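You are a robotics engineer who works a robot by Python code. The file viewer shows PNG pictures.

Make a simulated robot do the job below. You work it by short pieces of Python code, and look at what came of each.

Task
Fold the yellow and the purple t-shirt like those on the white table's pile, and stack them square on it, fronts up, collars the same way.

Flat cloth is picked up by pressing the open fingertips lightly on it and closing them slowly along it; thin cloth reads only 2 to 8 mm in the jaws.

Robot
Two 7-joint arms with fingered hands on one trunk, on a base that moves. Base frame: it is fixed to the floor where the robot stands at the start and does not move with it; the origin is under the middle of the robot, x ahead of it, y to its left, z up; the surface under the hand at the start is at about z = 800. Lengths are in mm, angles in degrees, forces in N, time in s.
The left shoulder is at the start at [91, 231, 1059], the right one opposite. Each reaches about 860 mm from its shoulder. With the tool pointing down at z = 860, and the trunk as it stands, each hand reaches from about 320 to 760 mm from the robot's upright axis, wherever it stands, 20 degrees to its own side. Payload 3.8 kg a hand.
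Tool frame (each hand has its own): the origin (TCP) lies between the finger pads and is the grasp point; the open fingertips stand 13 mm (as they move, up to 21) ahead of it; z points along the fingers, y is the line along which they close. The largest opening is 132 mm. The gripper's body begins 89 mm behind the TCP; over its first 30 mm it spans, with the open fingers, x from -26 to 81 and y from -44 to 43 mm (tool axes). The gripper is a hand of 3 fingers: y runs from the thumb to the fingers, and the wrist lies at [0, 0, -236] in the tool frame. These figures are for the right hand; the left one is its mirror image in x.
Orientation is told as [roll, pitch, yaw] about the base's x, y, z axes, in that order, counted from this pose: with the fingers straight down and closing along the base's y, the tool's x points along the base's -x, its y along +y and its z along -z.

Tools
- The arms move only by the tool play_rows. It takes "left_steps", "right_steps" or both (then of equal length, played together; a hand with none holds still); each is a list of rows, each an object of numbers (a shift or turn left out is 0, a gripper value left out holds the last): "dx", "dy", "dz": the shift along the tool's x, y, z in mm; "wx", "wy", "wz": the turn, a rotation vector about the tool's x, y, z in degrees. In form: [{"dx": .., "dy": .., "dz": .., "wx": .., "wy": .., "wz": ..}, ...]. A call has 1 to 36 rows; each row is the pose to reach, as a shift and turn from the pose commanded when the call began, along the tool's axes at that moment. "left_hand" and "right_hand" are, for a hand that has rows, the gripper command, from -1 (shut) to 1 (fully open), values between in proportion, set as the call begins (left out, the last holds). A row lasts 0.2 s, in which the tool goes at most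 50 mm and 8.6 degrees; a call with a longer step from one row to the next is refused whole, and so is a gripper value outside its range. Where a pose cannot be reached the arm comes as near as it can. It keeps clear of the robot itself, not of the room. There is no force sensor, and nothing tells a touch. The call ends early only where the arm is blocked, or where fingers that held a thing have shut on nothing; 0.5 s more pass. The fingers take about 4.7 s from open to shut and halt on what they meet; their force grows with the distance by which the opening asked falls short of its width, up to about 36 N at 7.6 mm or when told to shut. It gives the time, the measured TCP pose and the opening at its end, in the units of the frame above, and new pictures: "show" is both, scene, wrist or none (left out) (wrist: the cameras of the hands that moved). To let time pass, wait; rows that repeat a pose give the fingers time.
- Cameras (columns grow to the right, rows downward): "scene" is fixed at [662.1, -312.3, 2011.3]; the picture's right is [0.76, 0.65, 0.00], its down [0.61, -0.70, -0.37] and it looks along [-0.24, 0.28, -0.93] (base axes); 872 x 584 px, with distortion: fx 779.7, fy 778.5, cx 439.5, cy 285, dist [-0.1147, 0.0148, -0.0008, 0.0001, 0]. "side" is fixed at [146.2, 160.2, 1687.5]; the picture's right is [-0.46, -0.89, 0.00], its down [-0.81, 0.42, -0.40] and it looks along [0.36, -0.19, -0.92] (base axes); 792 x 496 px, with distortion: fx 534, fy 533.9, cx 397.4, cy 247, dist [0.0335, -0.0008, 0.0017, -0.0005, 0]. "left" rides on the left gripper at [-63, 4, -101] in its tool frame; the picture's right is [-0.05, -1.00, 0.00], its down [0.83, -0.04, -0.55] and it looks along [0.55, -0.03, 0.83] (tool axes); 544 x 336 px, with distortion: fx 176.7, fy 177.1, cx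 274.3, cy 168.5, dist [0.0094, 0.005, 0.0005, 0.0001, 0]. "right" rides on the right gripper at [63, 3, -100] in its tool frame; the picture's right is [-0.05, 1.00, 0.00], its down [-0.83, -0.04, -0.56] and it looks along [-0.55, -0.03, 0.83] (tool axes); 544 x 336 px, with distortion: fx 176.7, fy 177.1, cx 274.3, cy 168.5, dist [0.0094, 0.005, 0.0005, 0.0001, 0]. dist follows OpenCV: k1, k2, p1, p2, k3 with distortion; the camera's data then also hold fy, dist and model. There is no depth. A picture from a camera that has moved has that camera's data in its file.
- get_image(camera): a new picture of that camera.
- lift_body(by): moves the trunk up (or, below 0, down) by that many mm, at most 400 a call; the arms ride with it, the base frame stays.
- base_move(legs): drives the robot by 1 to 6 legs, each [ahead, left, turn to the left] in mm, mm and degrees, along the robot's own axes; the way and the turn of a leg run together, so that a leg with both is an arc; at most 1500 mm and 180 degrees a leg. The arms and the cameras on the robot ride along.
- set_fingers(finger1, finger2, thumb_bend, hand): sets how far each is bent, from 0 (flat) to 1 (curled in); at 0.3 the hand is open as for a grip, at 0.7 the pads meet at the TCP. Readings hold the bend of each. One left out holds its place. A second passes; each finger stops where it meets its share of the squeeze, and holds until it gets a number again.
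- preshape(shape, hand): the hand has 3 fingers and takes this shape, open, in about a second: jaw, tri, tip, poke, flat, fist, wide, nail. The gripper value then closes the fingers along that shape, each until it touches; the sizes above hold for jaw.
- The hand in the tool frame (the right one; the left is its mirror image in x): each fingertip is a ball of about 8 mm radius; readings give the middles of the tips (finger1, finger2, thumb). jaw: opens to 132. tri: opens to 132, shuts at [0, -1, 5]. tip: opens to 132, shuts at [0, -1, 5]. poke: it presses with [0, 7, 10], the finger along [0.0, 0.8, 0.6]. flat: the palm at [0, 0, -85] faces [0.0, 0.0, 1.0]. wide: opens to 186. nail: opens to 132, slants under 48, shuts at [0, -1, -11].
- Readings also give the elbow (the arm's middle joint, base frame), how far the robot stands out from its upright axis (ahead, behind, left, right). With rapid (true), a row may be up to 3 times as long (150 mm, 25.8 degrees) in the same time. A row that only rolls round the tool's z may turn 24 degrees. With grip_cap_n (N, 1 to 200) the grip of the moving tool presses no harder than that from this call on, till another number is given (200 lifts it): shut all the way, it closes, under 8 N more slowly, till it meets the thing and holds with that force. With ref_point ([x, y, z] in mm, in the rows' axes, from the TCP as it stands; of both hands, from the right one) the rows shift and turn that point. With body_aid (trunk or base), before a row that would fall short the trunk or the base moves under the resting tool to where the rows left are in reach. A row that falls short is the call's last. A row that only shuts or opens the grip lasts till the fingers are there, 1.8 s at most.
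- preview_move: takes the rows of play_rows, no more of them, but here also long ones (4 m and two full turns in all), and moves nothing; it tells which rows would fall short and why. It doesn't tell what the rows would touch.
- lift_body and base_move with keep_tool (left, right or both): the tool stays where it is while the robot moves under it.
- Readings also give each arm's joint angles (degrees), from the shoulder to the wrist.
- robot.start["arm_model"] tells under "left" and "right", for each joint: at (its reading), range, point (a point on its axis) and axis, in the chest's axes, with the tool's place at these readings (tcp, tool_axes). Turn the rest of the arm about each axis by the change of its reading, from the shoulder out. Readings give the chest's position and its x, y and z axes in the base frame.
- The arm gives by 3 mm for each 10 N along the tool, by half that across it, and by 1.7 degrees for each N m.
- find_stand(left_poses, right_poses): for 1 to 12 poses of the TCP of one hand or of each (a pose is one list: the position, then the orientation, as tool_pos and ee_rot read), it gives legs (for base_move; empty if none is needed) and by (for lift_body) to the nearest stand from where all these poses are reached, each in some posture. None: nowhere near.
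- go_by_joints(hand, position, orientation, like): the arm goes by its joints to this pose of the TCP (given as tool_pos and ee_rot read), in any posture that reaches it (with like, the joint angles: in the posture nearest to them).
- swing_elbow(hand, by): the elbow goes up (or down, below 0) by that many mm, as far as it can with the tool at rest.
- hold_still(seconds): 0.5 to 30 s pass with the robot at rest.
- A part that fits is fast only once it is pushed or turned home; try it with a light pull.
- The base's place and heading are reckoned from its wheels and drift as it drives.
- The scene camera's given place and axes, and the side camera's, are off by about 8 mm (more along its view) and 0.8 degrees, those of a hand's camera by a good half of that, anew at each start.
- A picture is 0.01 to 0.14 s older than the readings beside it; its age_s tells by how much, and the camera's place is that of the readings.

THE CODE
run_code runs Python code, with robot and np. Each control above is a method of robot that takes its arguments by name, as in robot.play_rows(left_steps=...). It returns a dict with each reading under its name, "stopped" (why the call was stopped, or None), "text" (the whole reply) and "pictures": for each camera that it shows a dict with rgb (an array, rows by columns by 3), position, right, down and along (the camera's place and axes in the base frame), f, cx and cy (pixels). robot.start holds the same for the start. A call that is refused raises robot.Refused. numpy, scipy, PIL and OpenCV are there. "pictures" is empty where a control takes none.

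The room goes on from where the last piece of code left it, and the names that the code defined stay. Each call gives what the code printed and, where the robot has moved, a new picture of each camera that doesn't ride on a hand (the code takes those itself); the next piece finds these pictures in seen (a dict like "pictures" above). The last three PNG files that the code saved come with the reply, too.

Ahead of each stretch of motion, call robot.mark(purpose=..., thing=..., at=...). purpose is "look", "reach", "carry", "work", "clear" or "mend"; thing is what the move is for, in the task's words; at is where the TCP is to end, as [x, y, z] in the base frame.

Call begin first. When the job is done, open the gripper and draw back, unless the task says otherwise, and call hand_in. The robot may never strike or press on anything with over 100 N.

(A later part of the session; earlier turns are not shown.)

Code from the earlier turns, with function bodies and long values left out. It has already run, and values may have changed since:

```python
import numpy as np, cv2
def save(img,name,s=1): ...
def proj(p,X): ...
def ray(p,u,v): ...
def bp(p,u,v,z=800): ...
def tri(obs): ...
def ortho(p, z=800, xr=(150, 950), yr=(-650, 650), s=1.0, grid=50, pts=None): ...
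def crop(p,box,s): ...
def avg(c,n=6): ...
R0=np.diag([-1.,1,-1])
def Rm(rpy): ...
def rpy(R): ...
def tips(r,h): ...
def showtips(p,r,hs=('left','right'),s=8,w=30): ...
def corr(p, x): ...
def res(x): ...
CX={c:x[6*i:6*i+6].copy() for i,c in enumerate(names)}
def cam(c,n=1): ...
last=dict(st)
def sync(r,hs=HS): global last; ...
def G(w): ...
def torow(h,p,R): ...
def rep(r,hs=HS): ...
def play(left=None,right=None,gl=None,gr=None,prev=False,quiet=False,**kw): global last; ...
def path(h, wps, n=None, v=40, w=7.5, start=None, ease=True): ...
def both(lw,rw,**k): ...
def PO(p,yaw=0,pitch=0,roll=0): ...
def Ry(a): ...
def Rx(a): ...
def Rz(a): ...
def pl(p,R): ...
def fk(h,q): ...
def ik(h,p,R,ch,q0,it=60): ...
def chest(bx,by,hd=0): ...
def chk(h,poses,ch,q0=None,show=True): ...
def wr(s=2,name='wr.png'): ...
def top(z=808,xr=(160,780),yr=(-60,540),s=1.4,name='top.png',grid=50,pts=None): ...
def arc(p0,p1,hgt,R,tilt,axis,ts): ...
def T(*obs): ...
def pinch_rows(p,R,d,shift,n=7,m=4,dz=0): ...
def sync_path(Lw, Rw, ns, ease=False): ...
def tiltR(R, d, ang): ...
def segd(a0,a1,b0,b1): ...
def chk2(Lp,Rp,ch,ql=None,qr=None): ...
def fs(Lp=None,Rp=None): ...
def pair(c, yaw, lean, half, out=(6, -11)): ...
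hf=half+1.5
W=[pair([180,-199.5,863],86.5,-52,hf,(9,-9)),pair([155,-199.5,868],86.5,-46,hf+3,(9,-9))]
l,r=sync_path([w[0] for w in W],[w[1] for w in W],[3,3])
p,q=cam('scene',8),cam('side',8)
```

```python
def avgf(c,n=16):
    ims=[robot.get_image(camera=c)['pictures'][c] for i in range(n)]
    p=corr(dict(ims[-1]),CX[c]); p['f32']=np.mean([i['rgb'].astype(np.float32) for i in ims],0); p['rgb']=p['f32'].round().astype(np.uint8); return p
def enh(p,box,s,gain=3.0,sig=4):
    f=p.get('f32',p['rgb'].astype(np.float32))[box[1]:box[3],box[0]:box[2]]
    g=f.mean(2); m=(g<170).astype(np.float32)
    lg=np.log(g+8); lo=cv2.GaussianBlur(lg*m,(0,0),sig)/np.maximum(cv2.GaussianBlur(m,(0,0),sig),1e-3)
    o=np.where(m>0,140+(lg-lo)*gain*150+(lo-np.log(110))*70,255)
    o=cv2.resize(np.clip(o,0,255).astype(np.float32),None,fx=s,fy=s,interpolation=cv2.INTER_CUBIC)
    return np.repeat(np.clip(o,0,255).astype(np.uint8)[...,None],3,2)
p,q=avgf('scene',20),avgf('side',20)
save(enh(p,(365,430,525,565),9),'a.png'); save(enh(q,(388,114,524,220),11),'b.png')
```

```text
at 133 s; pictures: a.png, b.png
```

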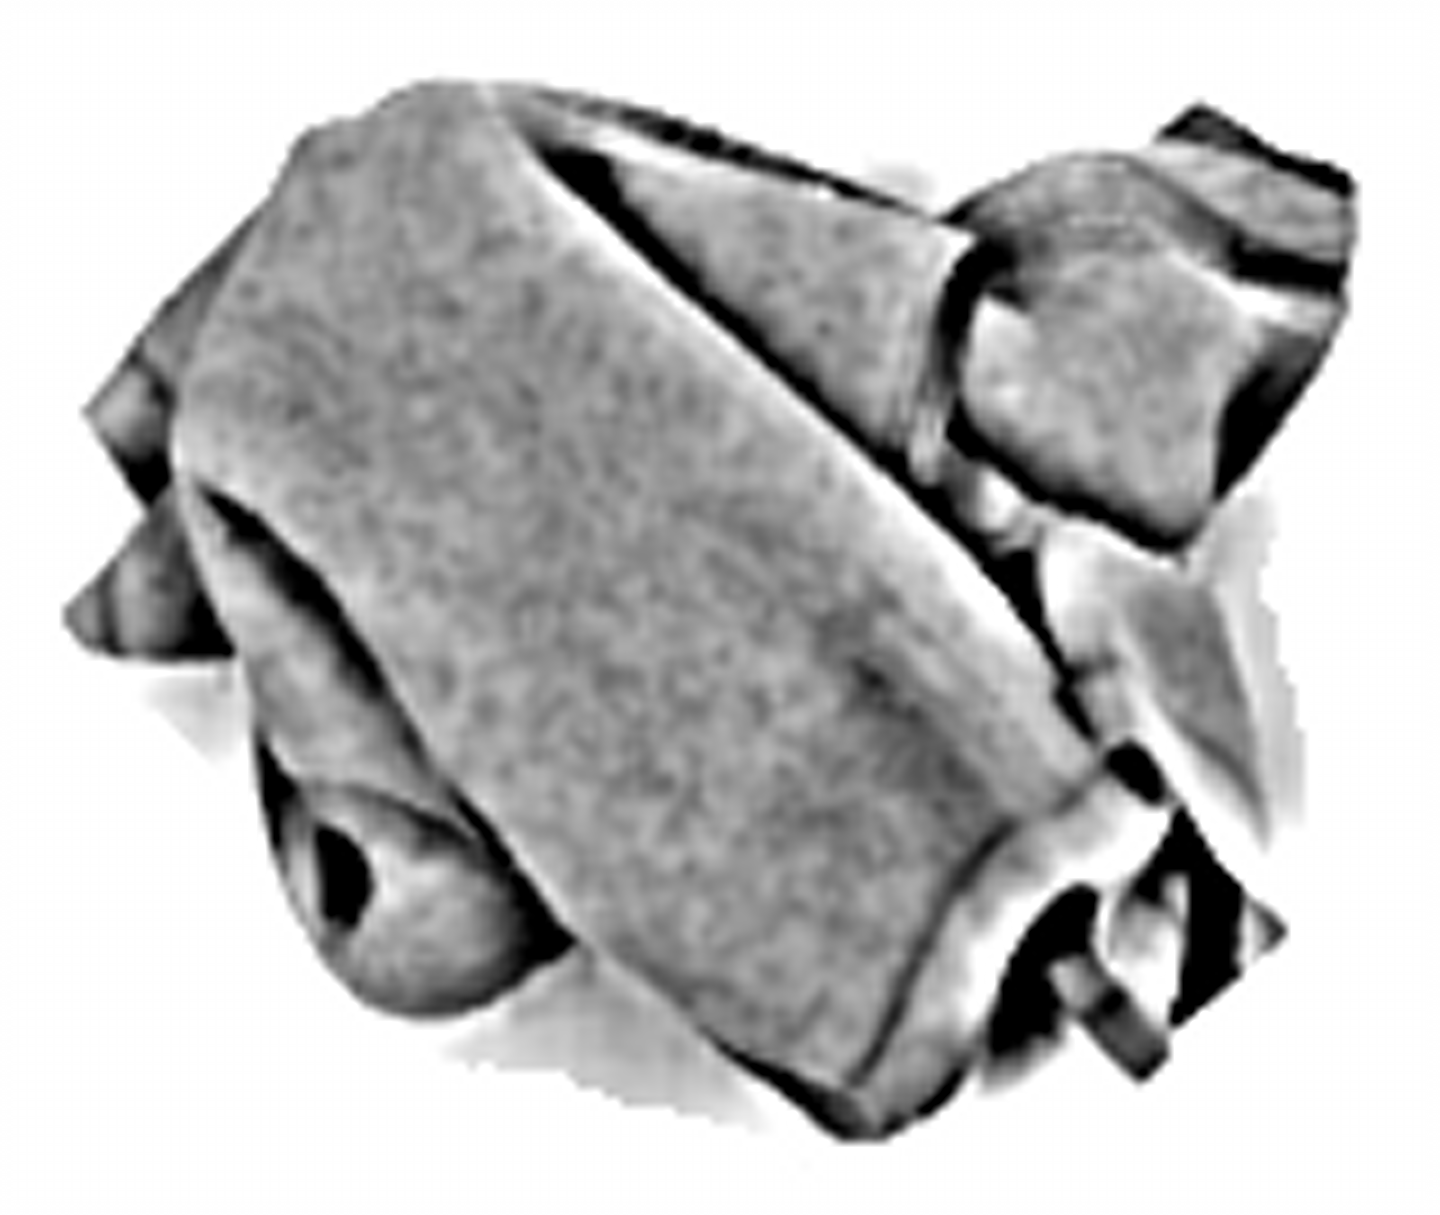

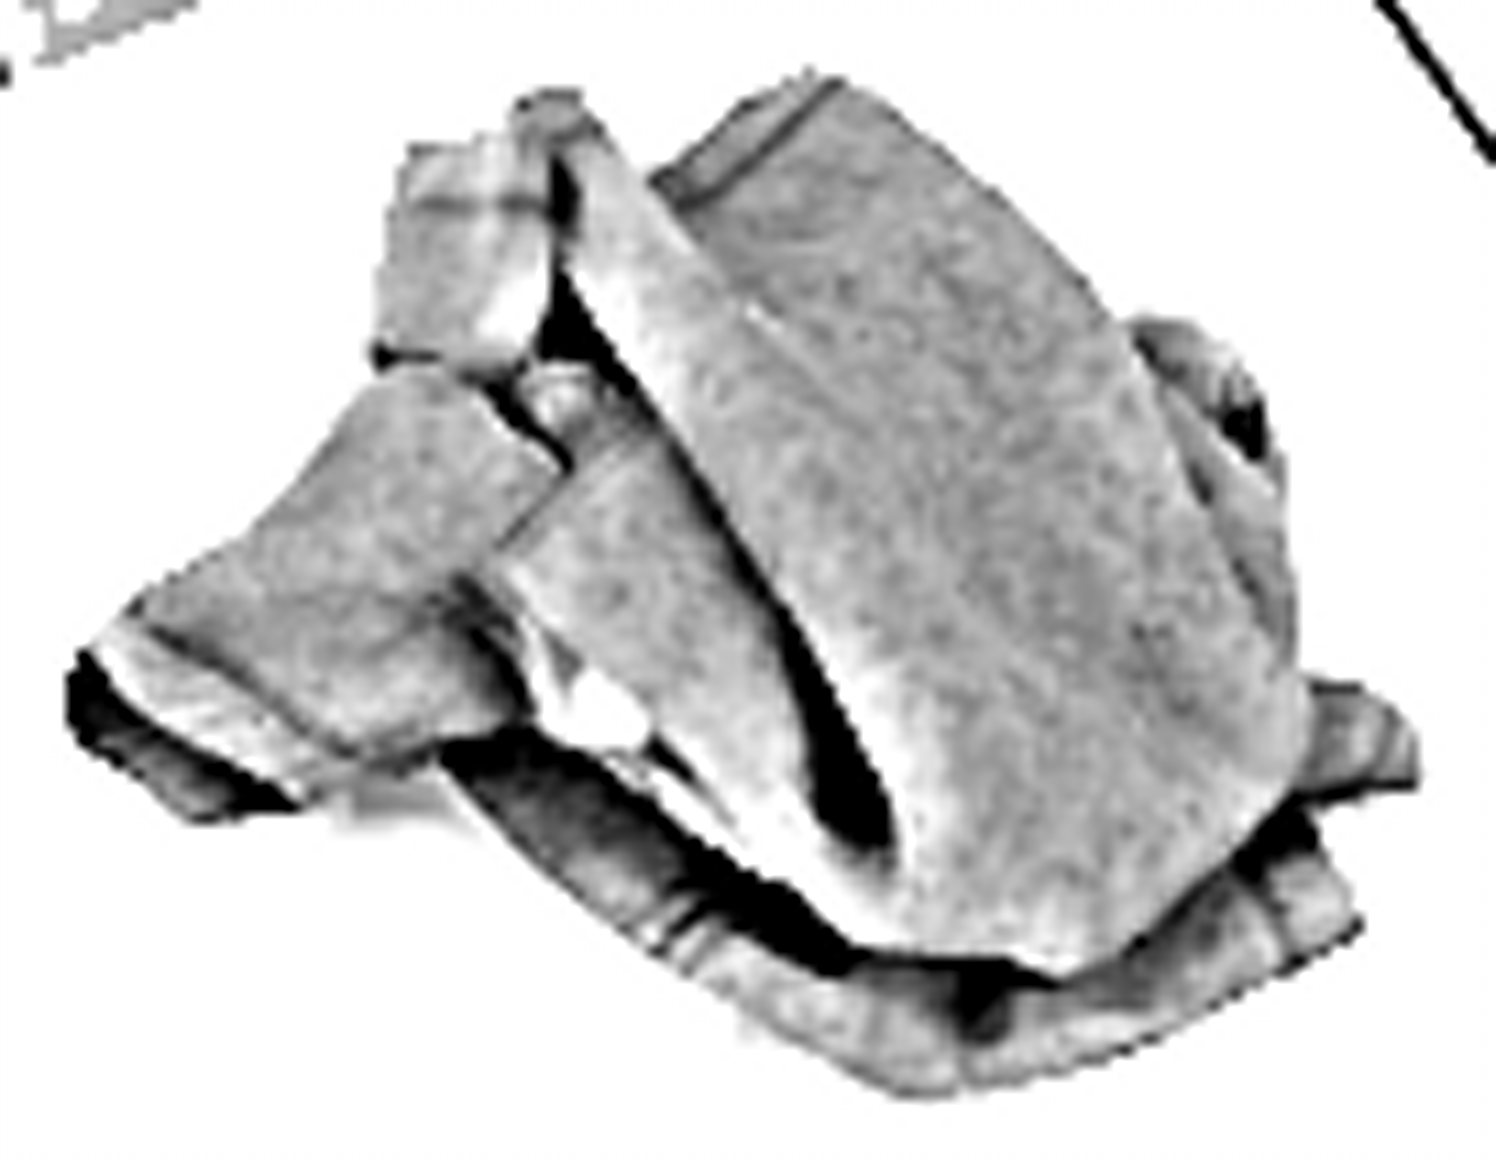

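```python
def S_(x,y): return (p,360+x/5.6,420+y/5.6)
k=840/115
def D_(x,y): return (q,385+(x-951)/k,110+y/k)
for nm,s_,d_ in [('collar lower tip',(775,118),(1105,580)),('collar far tip',(873,172),(1018,478)),('far shoulder bend',(765,395),(1235,272)),('far cuff tip',(832,635),(1240,128)),('near cuff',(78,313),(1878,645)),('cuff2',(65,440),(1918,545)),('hem right',(560,765),(1520,75)),('hem top',(752,570),(1345,85)),('print corner',(632,205),(1292,412))]:
    print(nm,T(S_(*s_),D_(*d_)))
for z in (808,815,825): print('near armhole',z,bp(q,388+660/11-.5,114+955/11-.5,z),bp(q,388+905/11-.5,114+1095/11-.5,z),bp(q,388+450/11-.5,114+780/11-.5,z))
```

```text
collar lower tip (array([591.9, -97.8, 811.3]), array([1.7, 1.7]))
collar far tip (array([623.7, -91.8, 818.7]), array([0.4, 0.4]))
far shoulder bend (array([ 639. , -161.9,  843.5]), array([0.5, 0.5]))
far cuff tip (array([ 692.7, -195.8,  818.4]), array([0.4, 0.4]))
near cuff (array([ 481.3, -262. ,  813.8]), array([0.4, 0.4]))
cuff2 (array([ 501.7, -289.2,  811. ]), array([0.5, 0.5]))
hem right (array([ 661.1, -266.2,  833.4]), array([3.8, 3.8]))
hem top (array([ 663.4, -203.5,  867.3]), array([2.9, 2.9]))
print corner (array([ 582.7, -147.3,  865.3]), array([1.4, 1.4]))
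near armhole 808 [ 534.4 -157.3  808. ] [ 492.1 -180.   808. ] [ 580.8 -142.7  808. ]
near armhole 815 [ 531.3 -154.8  815. ] [ 489.4 -177.3  815. ] [ 577.4 -140.3  815. ]
near armhole 825 [ 526.9 -151.2  825. ] [ 485.5 -173.5  825. ] [ 572.5 -136.9  825. ]
at 133 s; pictures: none, as the robot has not moved
```

```python
robot.mark(purpose='reach',thing='purple t-shirt',at=[490,-250,825])
Lw=[(np.array([160,-135,915.]),Rz(88)@Rx(-30)@Ry(6)@R0),(np.array([255,-150,960.]),Rz(88)@Rx(-5)@Ry(5)@R0)]
Rw=[(np.array([155,-275,915.]),Rz(88)@Rx(-30)@Ry(-6)@R0),(np.array([270,-370,960.]),Rz(88)@Rx(-5)@Ry(-5)@R0)]
l,r=sync_path(Lw,Rw,[3,5])
res_=play(left=l,right=r,quiet=True)
r_=robot.base_move(legs=[[300,50,0]]); sync(r_); rep(r_); print(r_['robot x, y, heading'],r_['chest position'])
a,b=avgf('left',8),avgf('right',8)
save(np.vstack([a['rgb'],b['rgb']]),'wr.png',2)
```

```text
t 141.7 stopped stopped in leg 1: the robot was blocked (the scanner: something stands in the base's way); the commanded pose is now the measured one
  left [502.1, -104.9, 960.2] [-5.1, 5.0, 87.9] w 30.7 err [0. 0. 0.] tips [[-12.2, 24.2, 5.2], [11.7, 25.1, 5.5], [-0.1, -25.6, 3.6]] q [141.4, 49.4, -94.0, 80.0, -65.6, 81.6, 55.7]
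  right [517.0, -325.7, 960.3] [-5.0, -5.0, 88.7] w 29.9 err [0. 0. 0.] tips [[11.9, 22.7, 4.9], [-12.5, 23.5, 5.8], [-0.2, -24.4, 3.6]] q [126.8, 64.8, -75.6, 84.6, 103.5, -92.6, -128.4]
[-75.8, -158.3, 0.6] [-28.9, -157.0, 1041.4]
at 142 s; pictures: scene, side, wr.png
```

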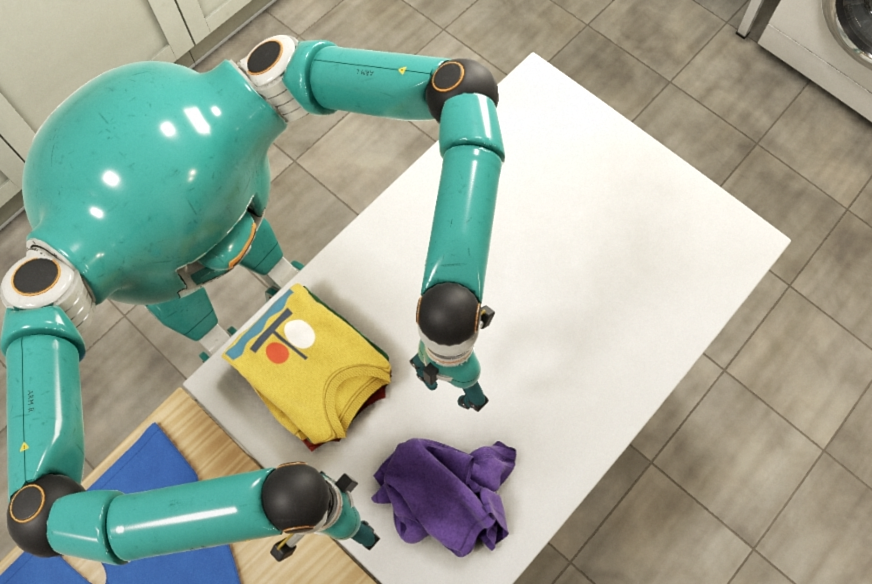

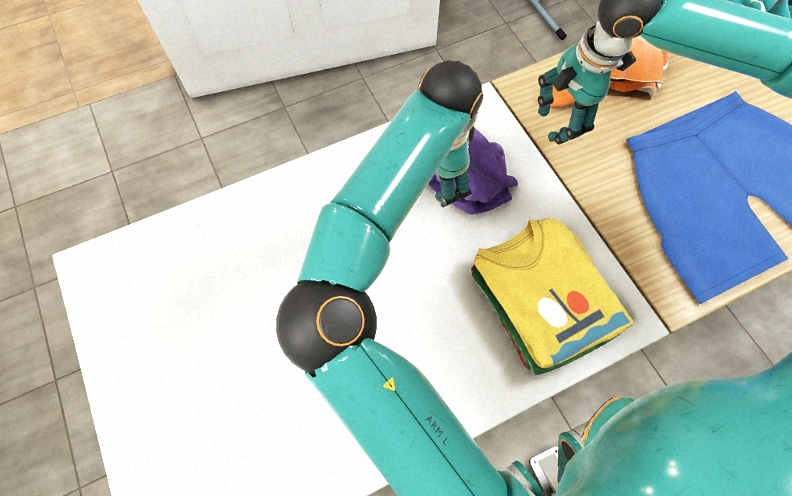

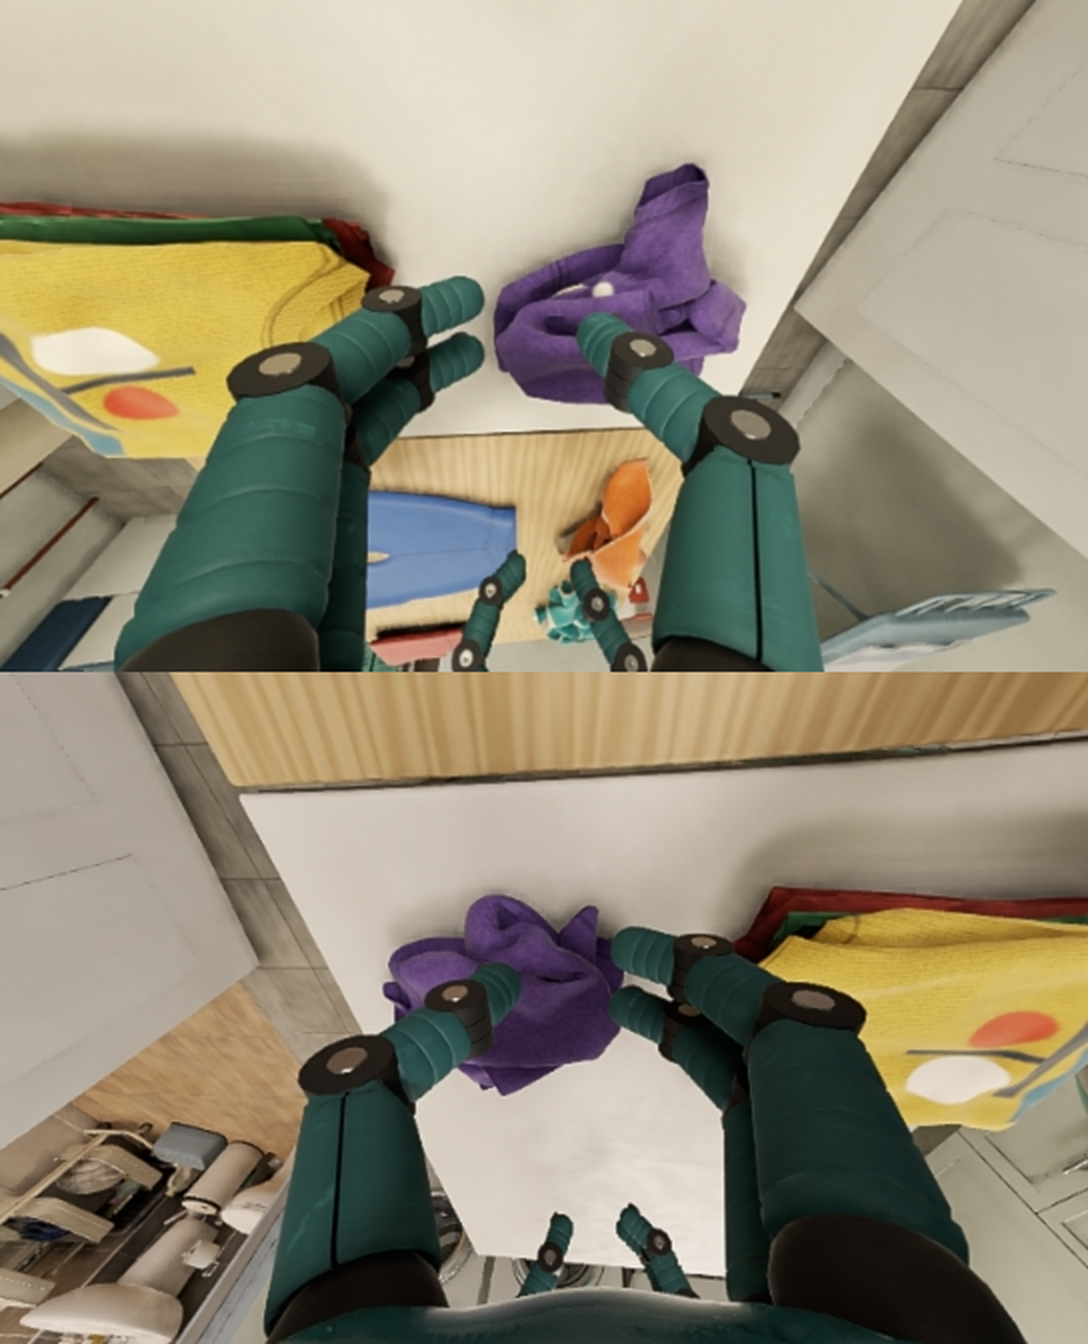

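```python
def gam(p,box,s,g=0.6):
    f=p.get('f32',p['rgb'].astype(np.float32))[box[1]:box[3],box[0]:box[2]]
    f=cv2.resize(f,None,fx=s,fy=s,interpolation=cv2.INTER_CUBIC)
    bl=cv2.GaussianBlur(f,(0,0),s*2.0); f=np.clip(f+1.0*(f-bl),0,255)
    return np.clip(255*(f/255)**g*1.1,0,255).astype(np.uint8)
save(gam(a,(240,75,385,210),9),'a.png'); save(gam(b,(185,100,320,220),9),'b.png')
```

```text
at 142 s; pictures: a.png, b.png
```

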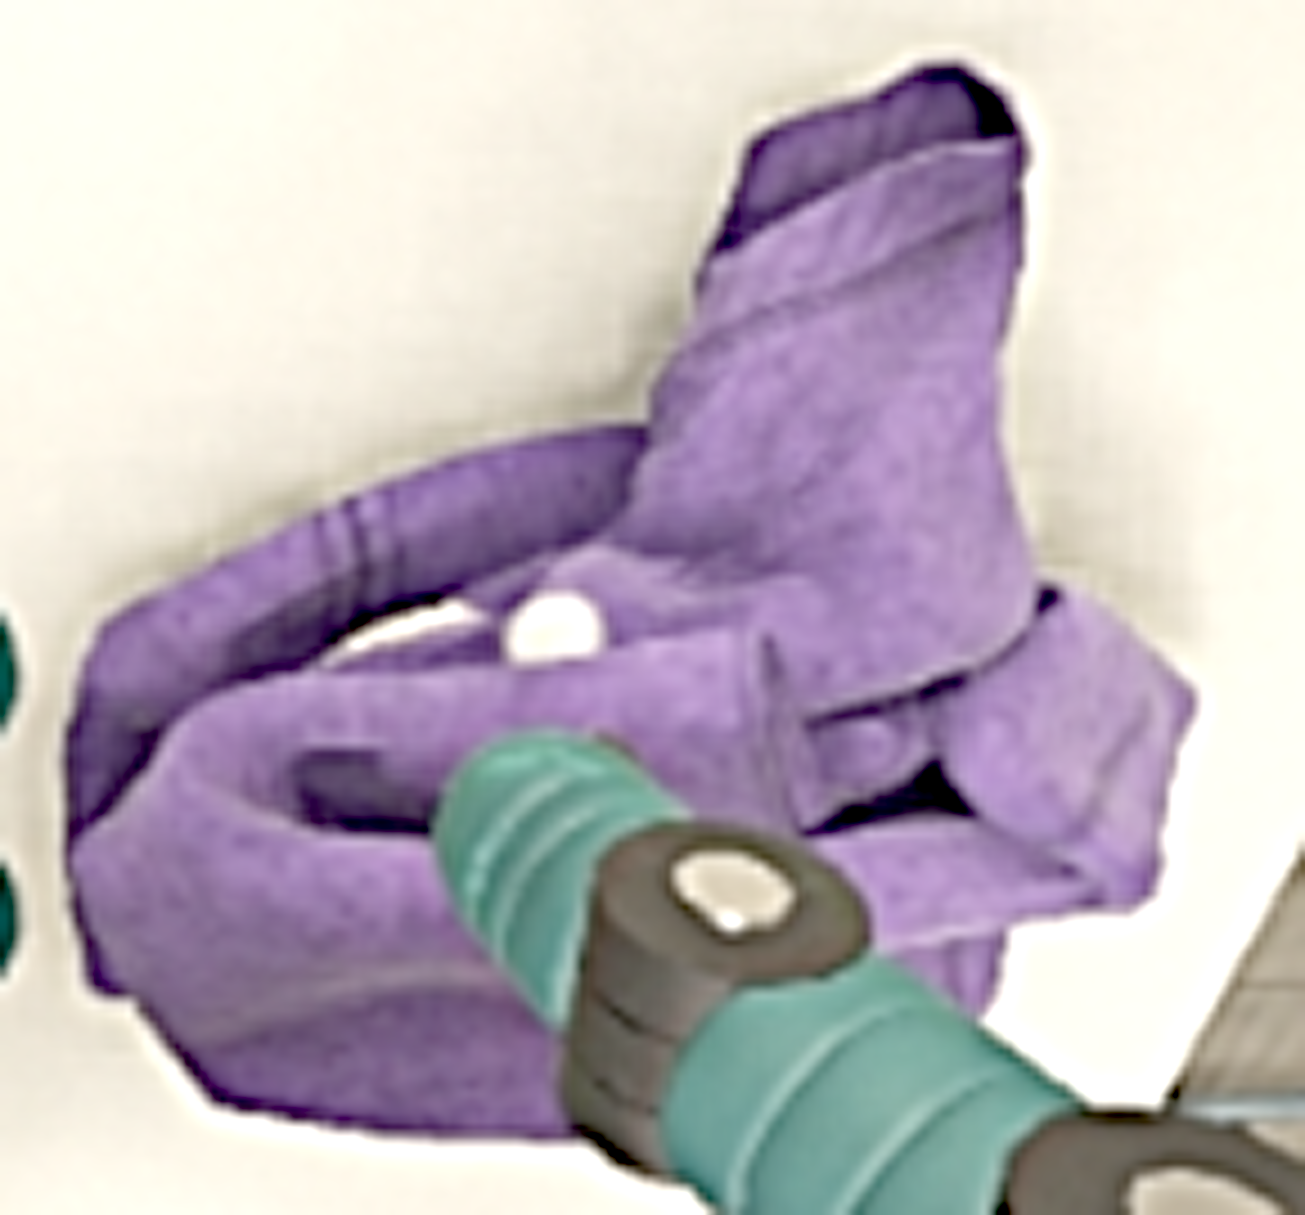

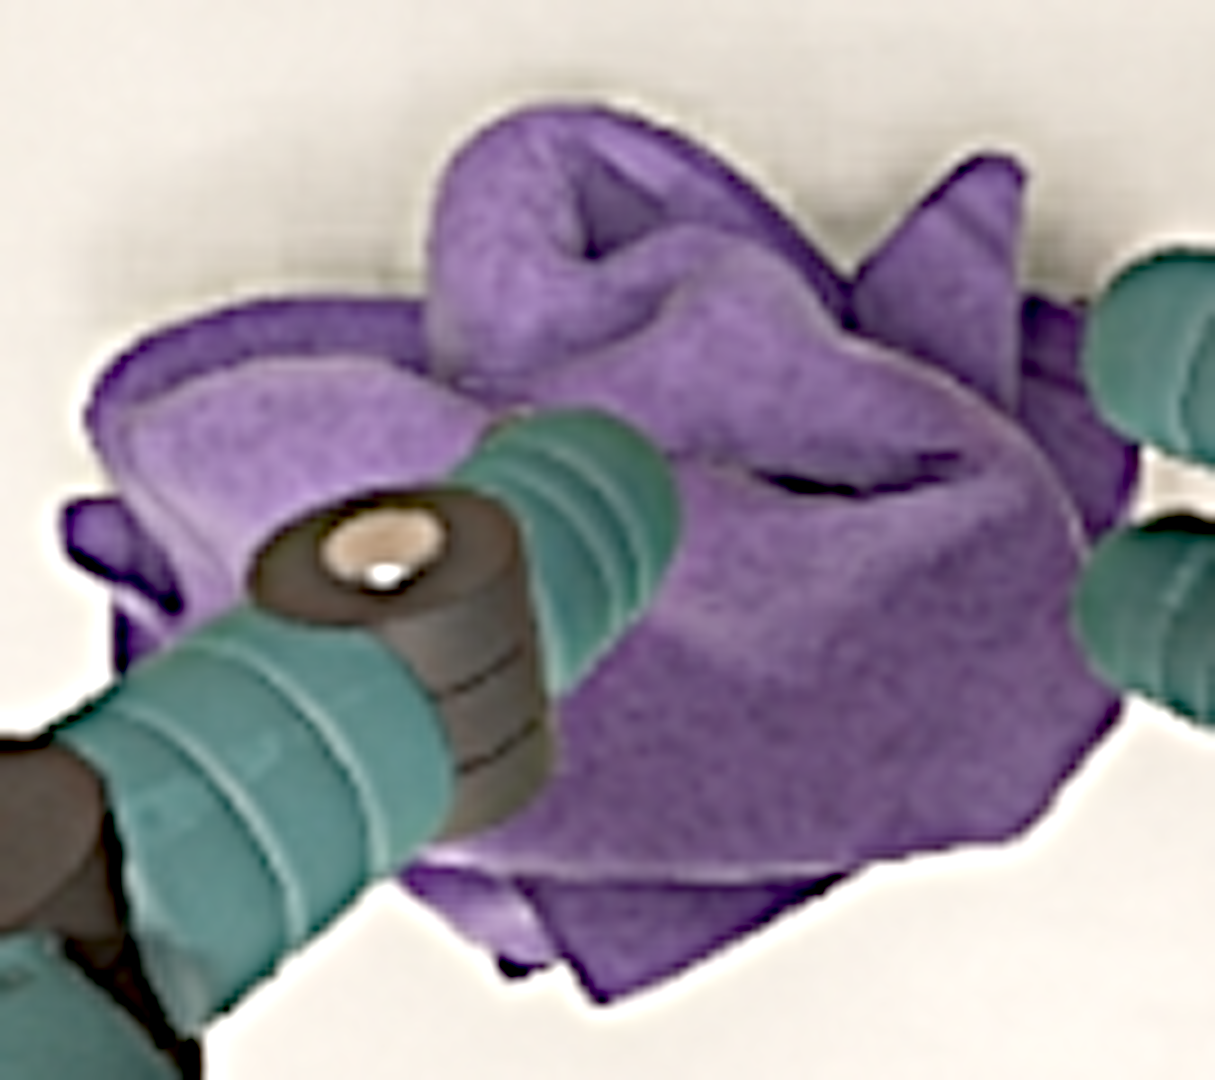

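```python
r_=robot.base_move(legs=[[66,98,0]]); sync(r_); rep(r_); print(r_['robot x, y, heading'],r_['chest position'])
RNl=Rz(92)@Rx(-18)@R0
pL=np.array([482,-250,823.])
Lw=[(np.array([500,-170,930.]),Rz(90)@Rx(-12)@R0),(pL+[-8,0,50],RNl)]
Rw=[(np.array([610,-340,965.]),Rz(45)@R0),(np.array([640,-400,960.]),Rz(0)@Ry(-8)@R0)]
l,r=sync_path(Lw,Rw,[7,6])
chk2(l[::4],r[::4],chest(*last['robot x, y, heading']))
_=play(left=l+[(pL,RNl)],right=r+[r[-1]],prev=True)
```

```text
t 143.5 stopped None
  left [566.6, -5.9, 960.0] [-5.1, 5.0, 88.0] w 30.7 err [0. 0. 0.] tips [[-12.2, 24.2, 5.2], [11.7, 25.1, 5.5], [-0.1, -25.6, 3.6]] q [141.4, 49.4, -94.0, 80.0, -65.6, 81.6, 55.7]
  right [582.0, -226.8, 960.1] [-5.0, -5.0, 88.8] w 29.9 err [0. 0. 0.] tips [[11.9, 22.7, 4.9], [-12.5, 23.5, 5.8], [-0.2, -24.4, 3.6]] q [126.8, 64.8, -75.6, 84.6, 103.5, -92.6, -128.4]
[-10.2, -59.1, 0.7] [35.8, -58.2, 1041.5]
   [555. -34. 958.] [ 586. -246.  961.] e 0 0 d 227 [143.  47. -94.  83. -66.  80.  61.] [ 127.   67.  -76.   85.  104.  -94. -124.]
   [ 514. -132.  941.] [ 601. -313.  965.] e 0 0 d 212 [147.  33. -95.  82. -69.  78.  76.] [ 128.   69.  -79.   76.  104.  -98. -110.]
   [ 489. -202.  915.] [ 619. -363.  964.] e 0 0 d 222 [149.  20. -97.  77. -72.  75.  85.] [128.  71. -81.  69. 103. -98. -92.]
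   [ 474. -250.  873.] [ 640. -400.  960.] e 0 0 d 215 [148.  10. -99.  73. -76.  72.  92.] [127.  74. -83.  68. 100. -92. -66.]
every row is in reach
left fingertips at the last pose, as now bent (base frame): [[460.0, -239.0, 811.0], [460.0, -263.0, 810.0], [507.0, -250.0, 827.0]]
right fingertips at the last pose, as now bent (base frame): [[629.0, -377.0, 954.0], [652.0, -376.0, 956.0], [640.0, -424.0, 956.0]]
at 144 s; pictures: scene, side
```

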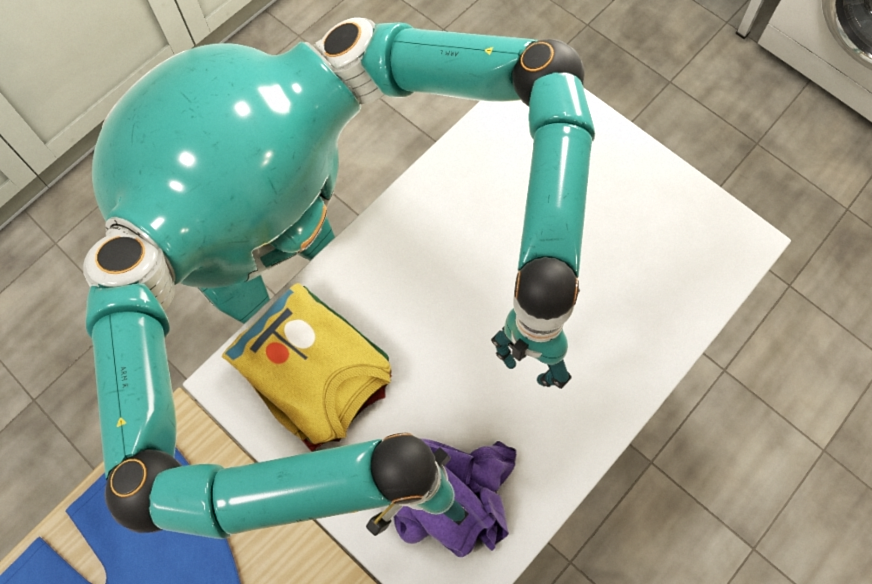

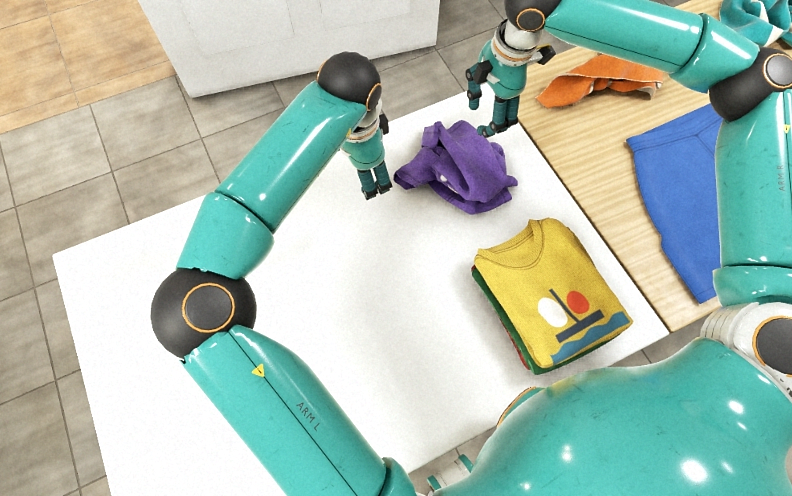

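```python
RNl=Rz(92)@Rx(-8)@R0
pL=np.array([484,-250,820.])
Lw=[(np.array([500,-170,930.]),Rz(90)@Rx(-8)@R0),(pL+[-4,0,62],RNl)]
l,r=sync_path(Lw,Rw,[7,6])
res_=play(left=l,right=r,gl=26,gr=36)
a,b=avgf('left',6),avgf('right',6)
save(np.vstack([a['rgb'],b['rgb']]),'wr.png',2)
save(gam(a,(200,40,380,220),6),'a.png')
save(ortho(a,z=813,xr=(400,580),yr=(-340,-140),s=5,grid=20,pts=tips(last,'left')),'b.png')
```

```text
t 147.3 stopped None
  left [479.8, -251.1, 882.7] [-7.8, -0.1, 91.7] w 25.2 err [-0.2 -1.1  0.7] tips [[-11.8, 20.9, 5.7], [12.1, 20.4, 5.3], [0.2, -22.3, 4.0]] q [143.9, 8.5, -95.5, 59.7, -68.1, 78.7, 79.1]
  right [639.9, -400.7, 959.8] [0.0, -8.3, 0.0] w 35.1 err [-0.1 -0.7 -0.2] tips [[12.5, 26.1, 4.4], [-11.5, 26.5, 6.2], [0.4, -27.0, 4.2]] q [126.2, 72.8, -81.8, 66.7, 99.3, -92.0, -67.0]
at 147 s; pictures: scene, side, wr.png, a.png, b.png
```

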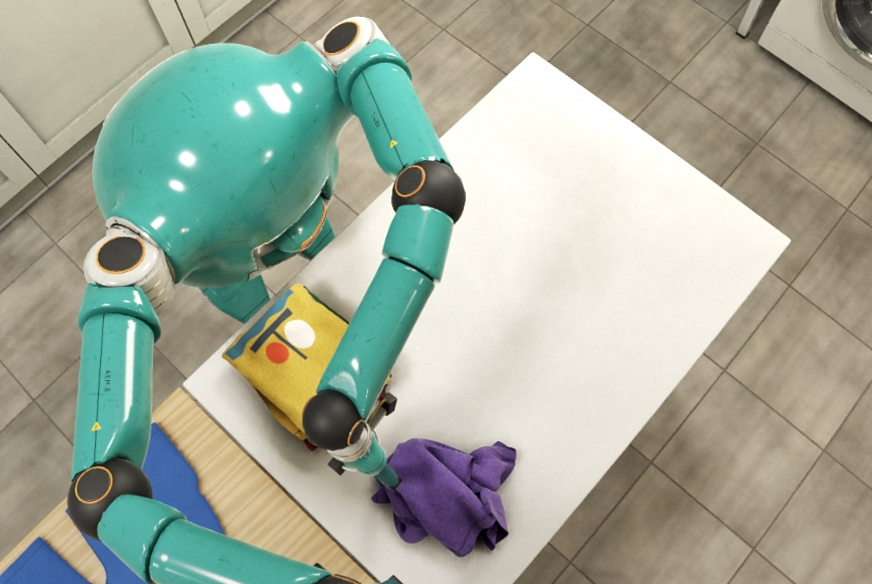

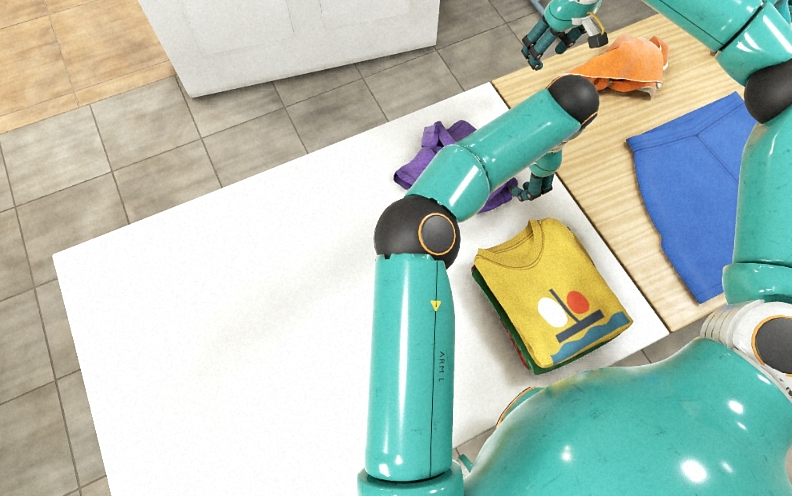

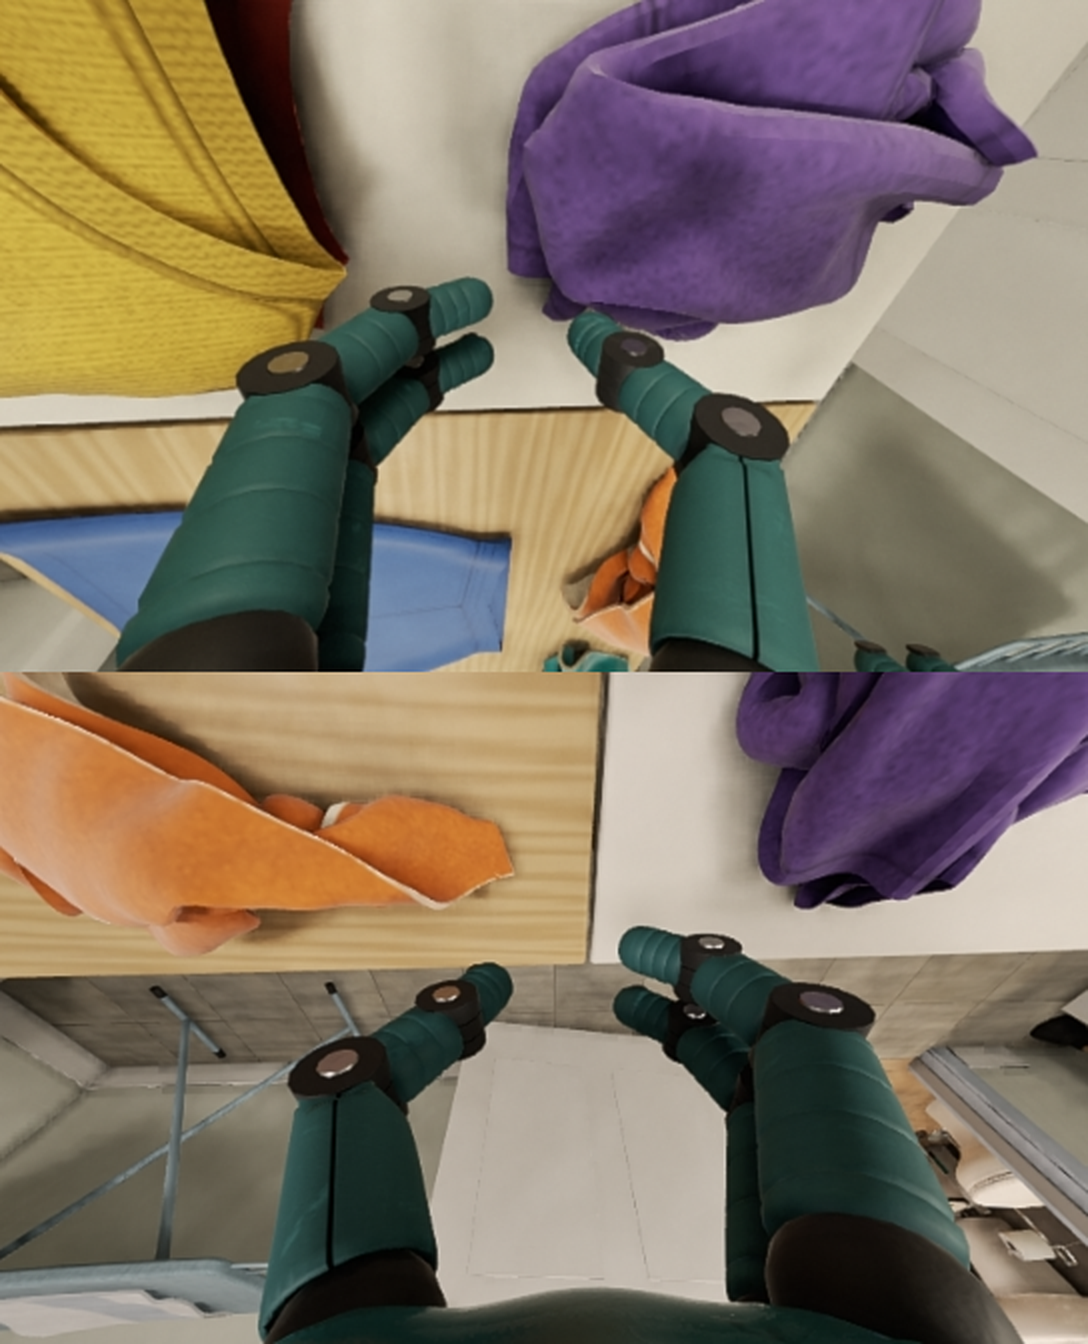

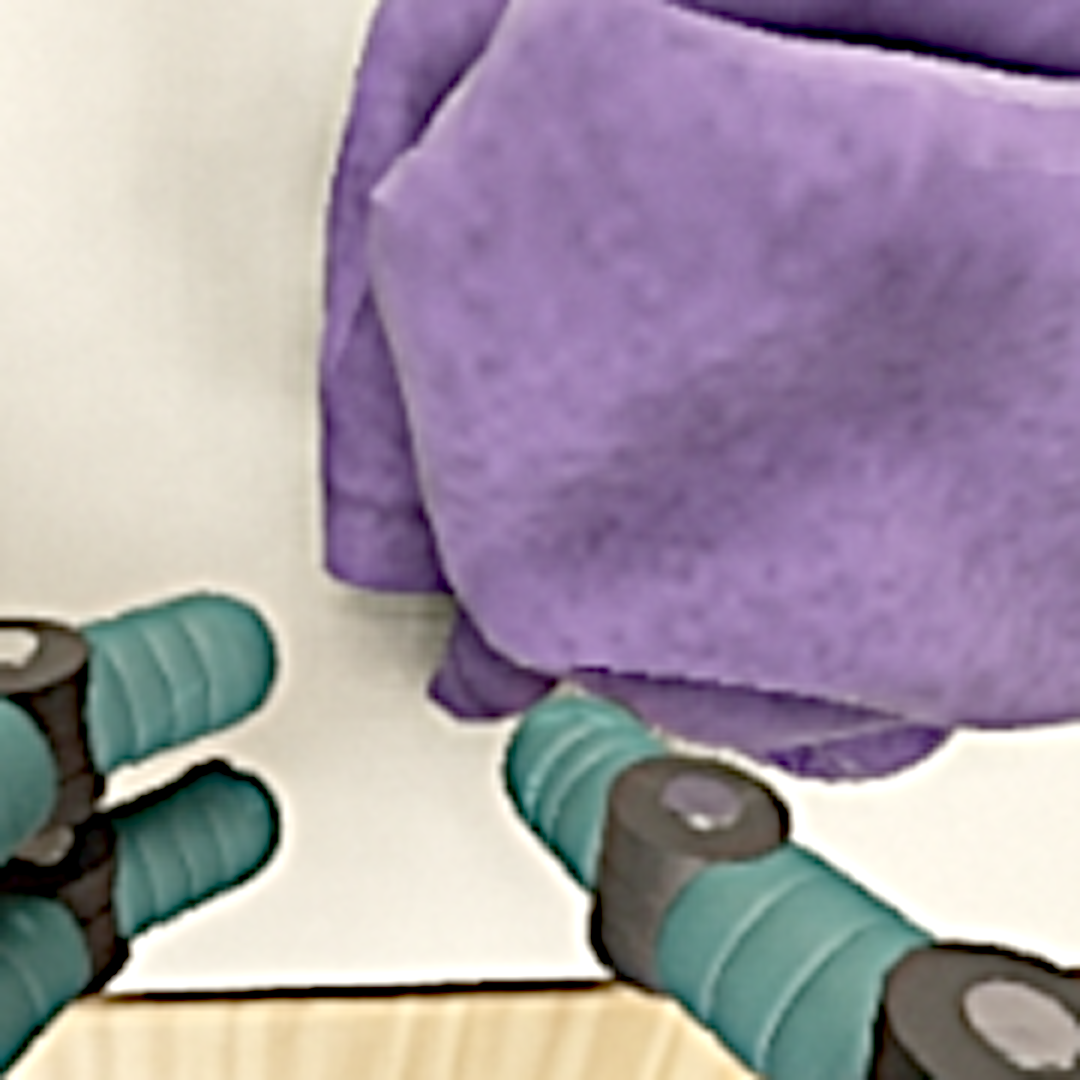

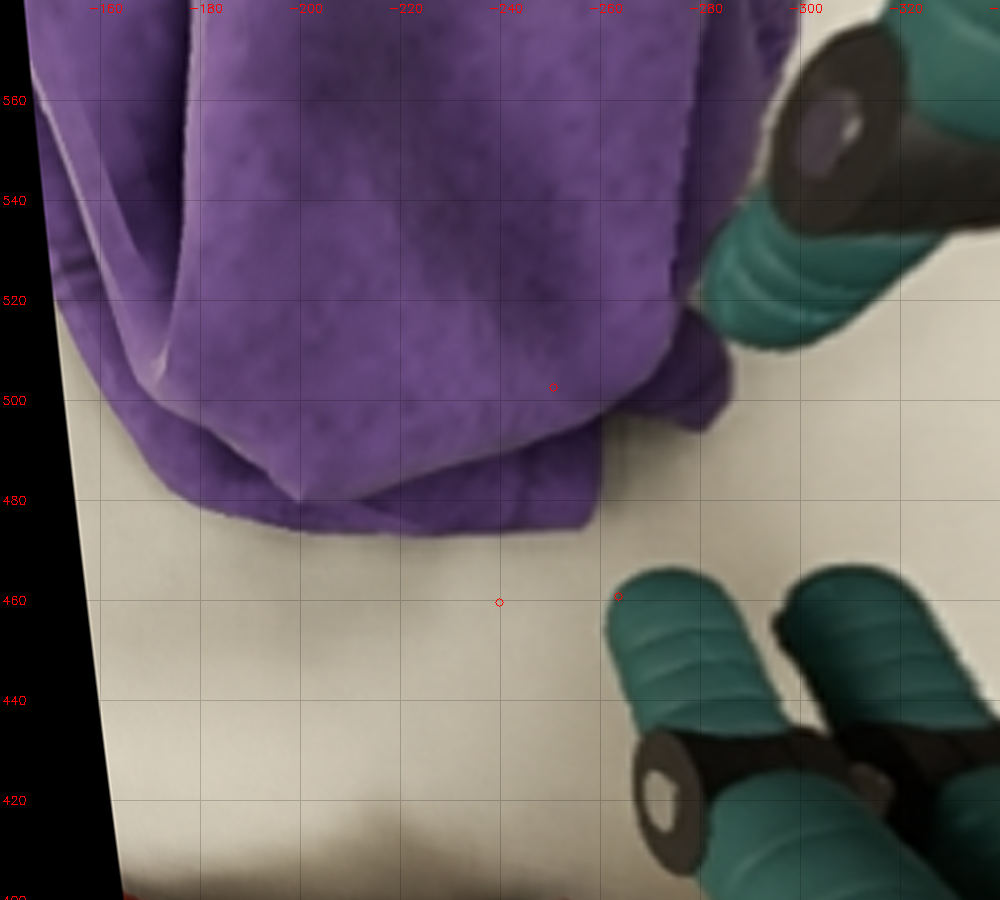

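```python
RNl=Rz(91)@Rx(-3)@R0
l,_=sync_path([(np.array([469,-248,870.]),RNl),(np.array([467,-248,830.]),RNl)],None,[3,4])
res_=play(left=l,gl=13,quiet=True)
l,_=sync_path([(np.array([481,-248,828.]),RNl),(np.array([482,-248,817.]),RNl)],None,[4,2])
res_=play(left=l,gl=27)
a=avgf('left',4); save(gam(a,(160,60,400,260),5),'a.png')
```

```text
t 150.8 stopped None
  left [481.5, -248.4, 817.7] [-3.0, -0.1, 90.9] w 25.5 err [-0.5 -0.4  0.7] tips [[-11.5, 21.7, 4.3], [11.5, 20.8, 5.7], [0.4, -22.7, 3.6]] q [136.5, 5.9, -96.9, 55.9, -68.6, 76.2, 75.2]
at 151 s; pictures: scene, side, a.png
```

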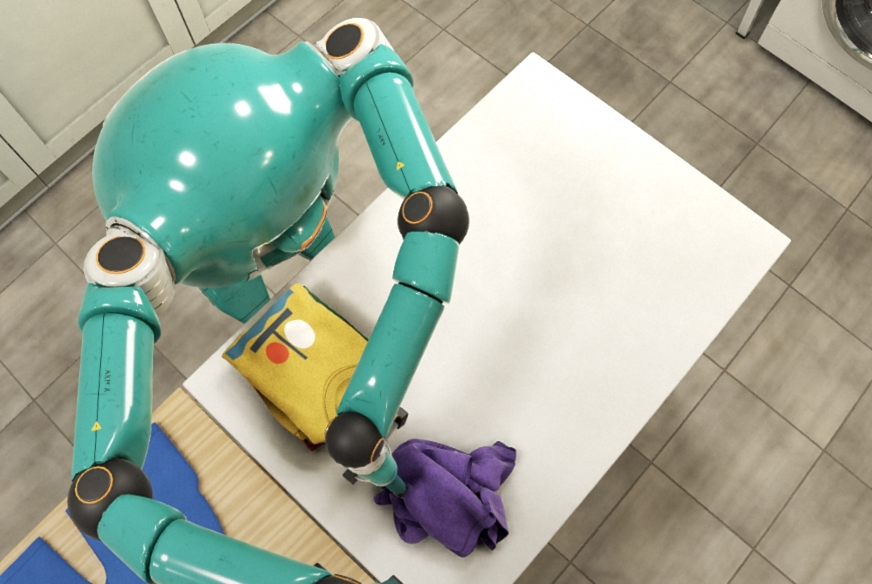

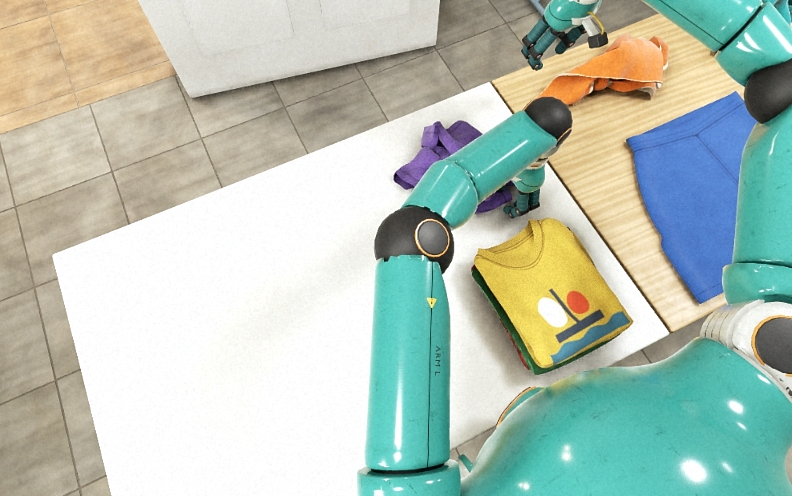

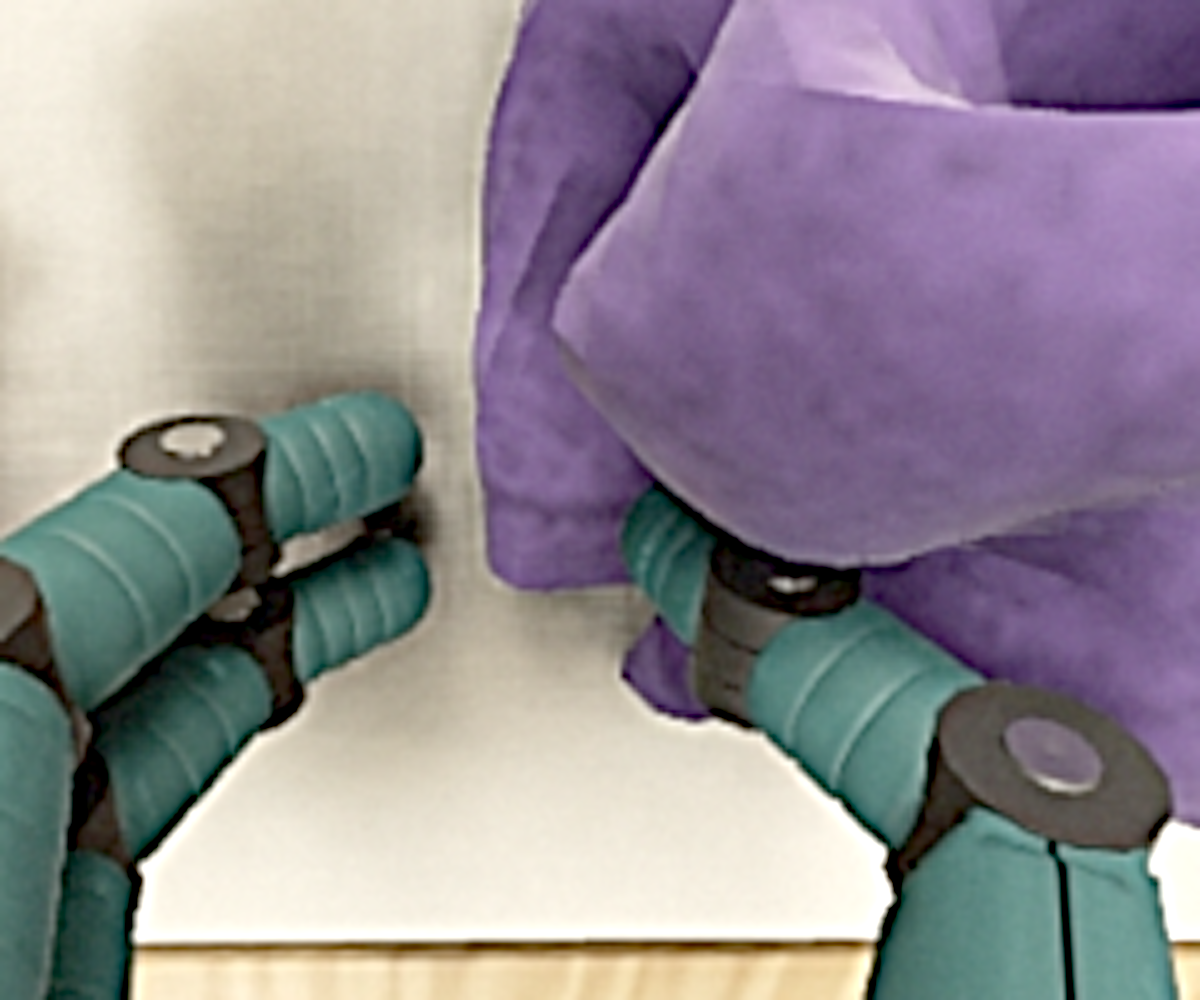

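```python
res_=play(left=pinch_rows([482,-247,815.5],RNl,(1,0,0),3,n=7),gl=0)
a=avgf('left',4); save(gam(a,(160,60,400,260),5),'a.png')
```

```text
t 152.8 stopped None
  left [485.0, -247.2, 817.3] [-3.2, -0.1, 90.9] w 0.0 err [ 0.  -0.2  1.8] tips [[-12.4, 5.6, 5.9], [11.6, 3.9, 5.4], [0.2, -5.6, 5.3]] q [136.4, 5.9, -97.0, 55.3, -68.7, 76.3, 74.8]
at 153 s; pictures: scene, side, a.png
```

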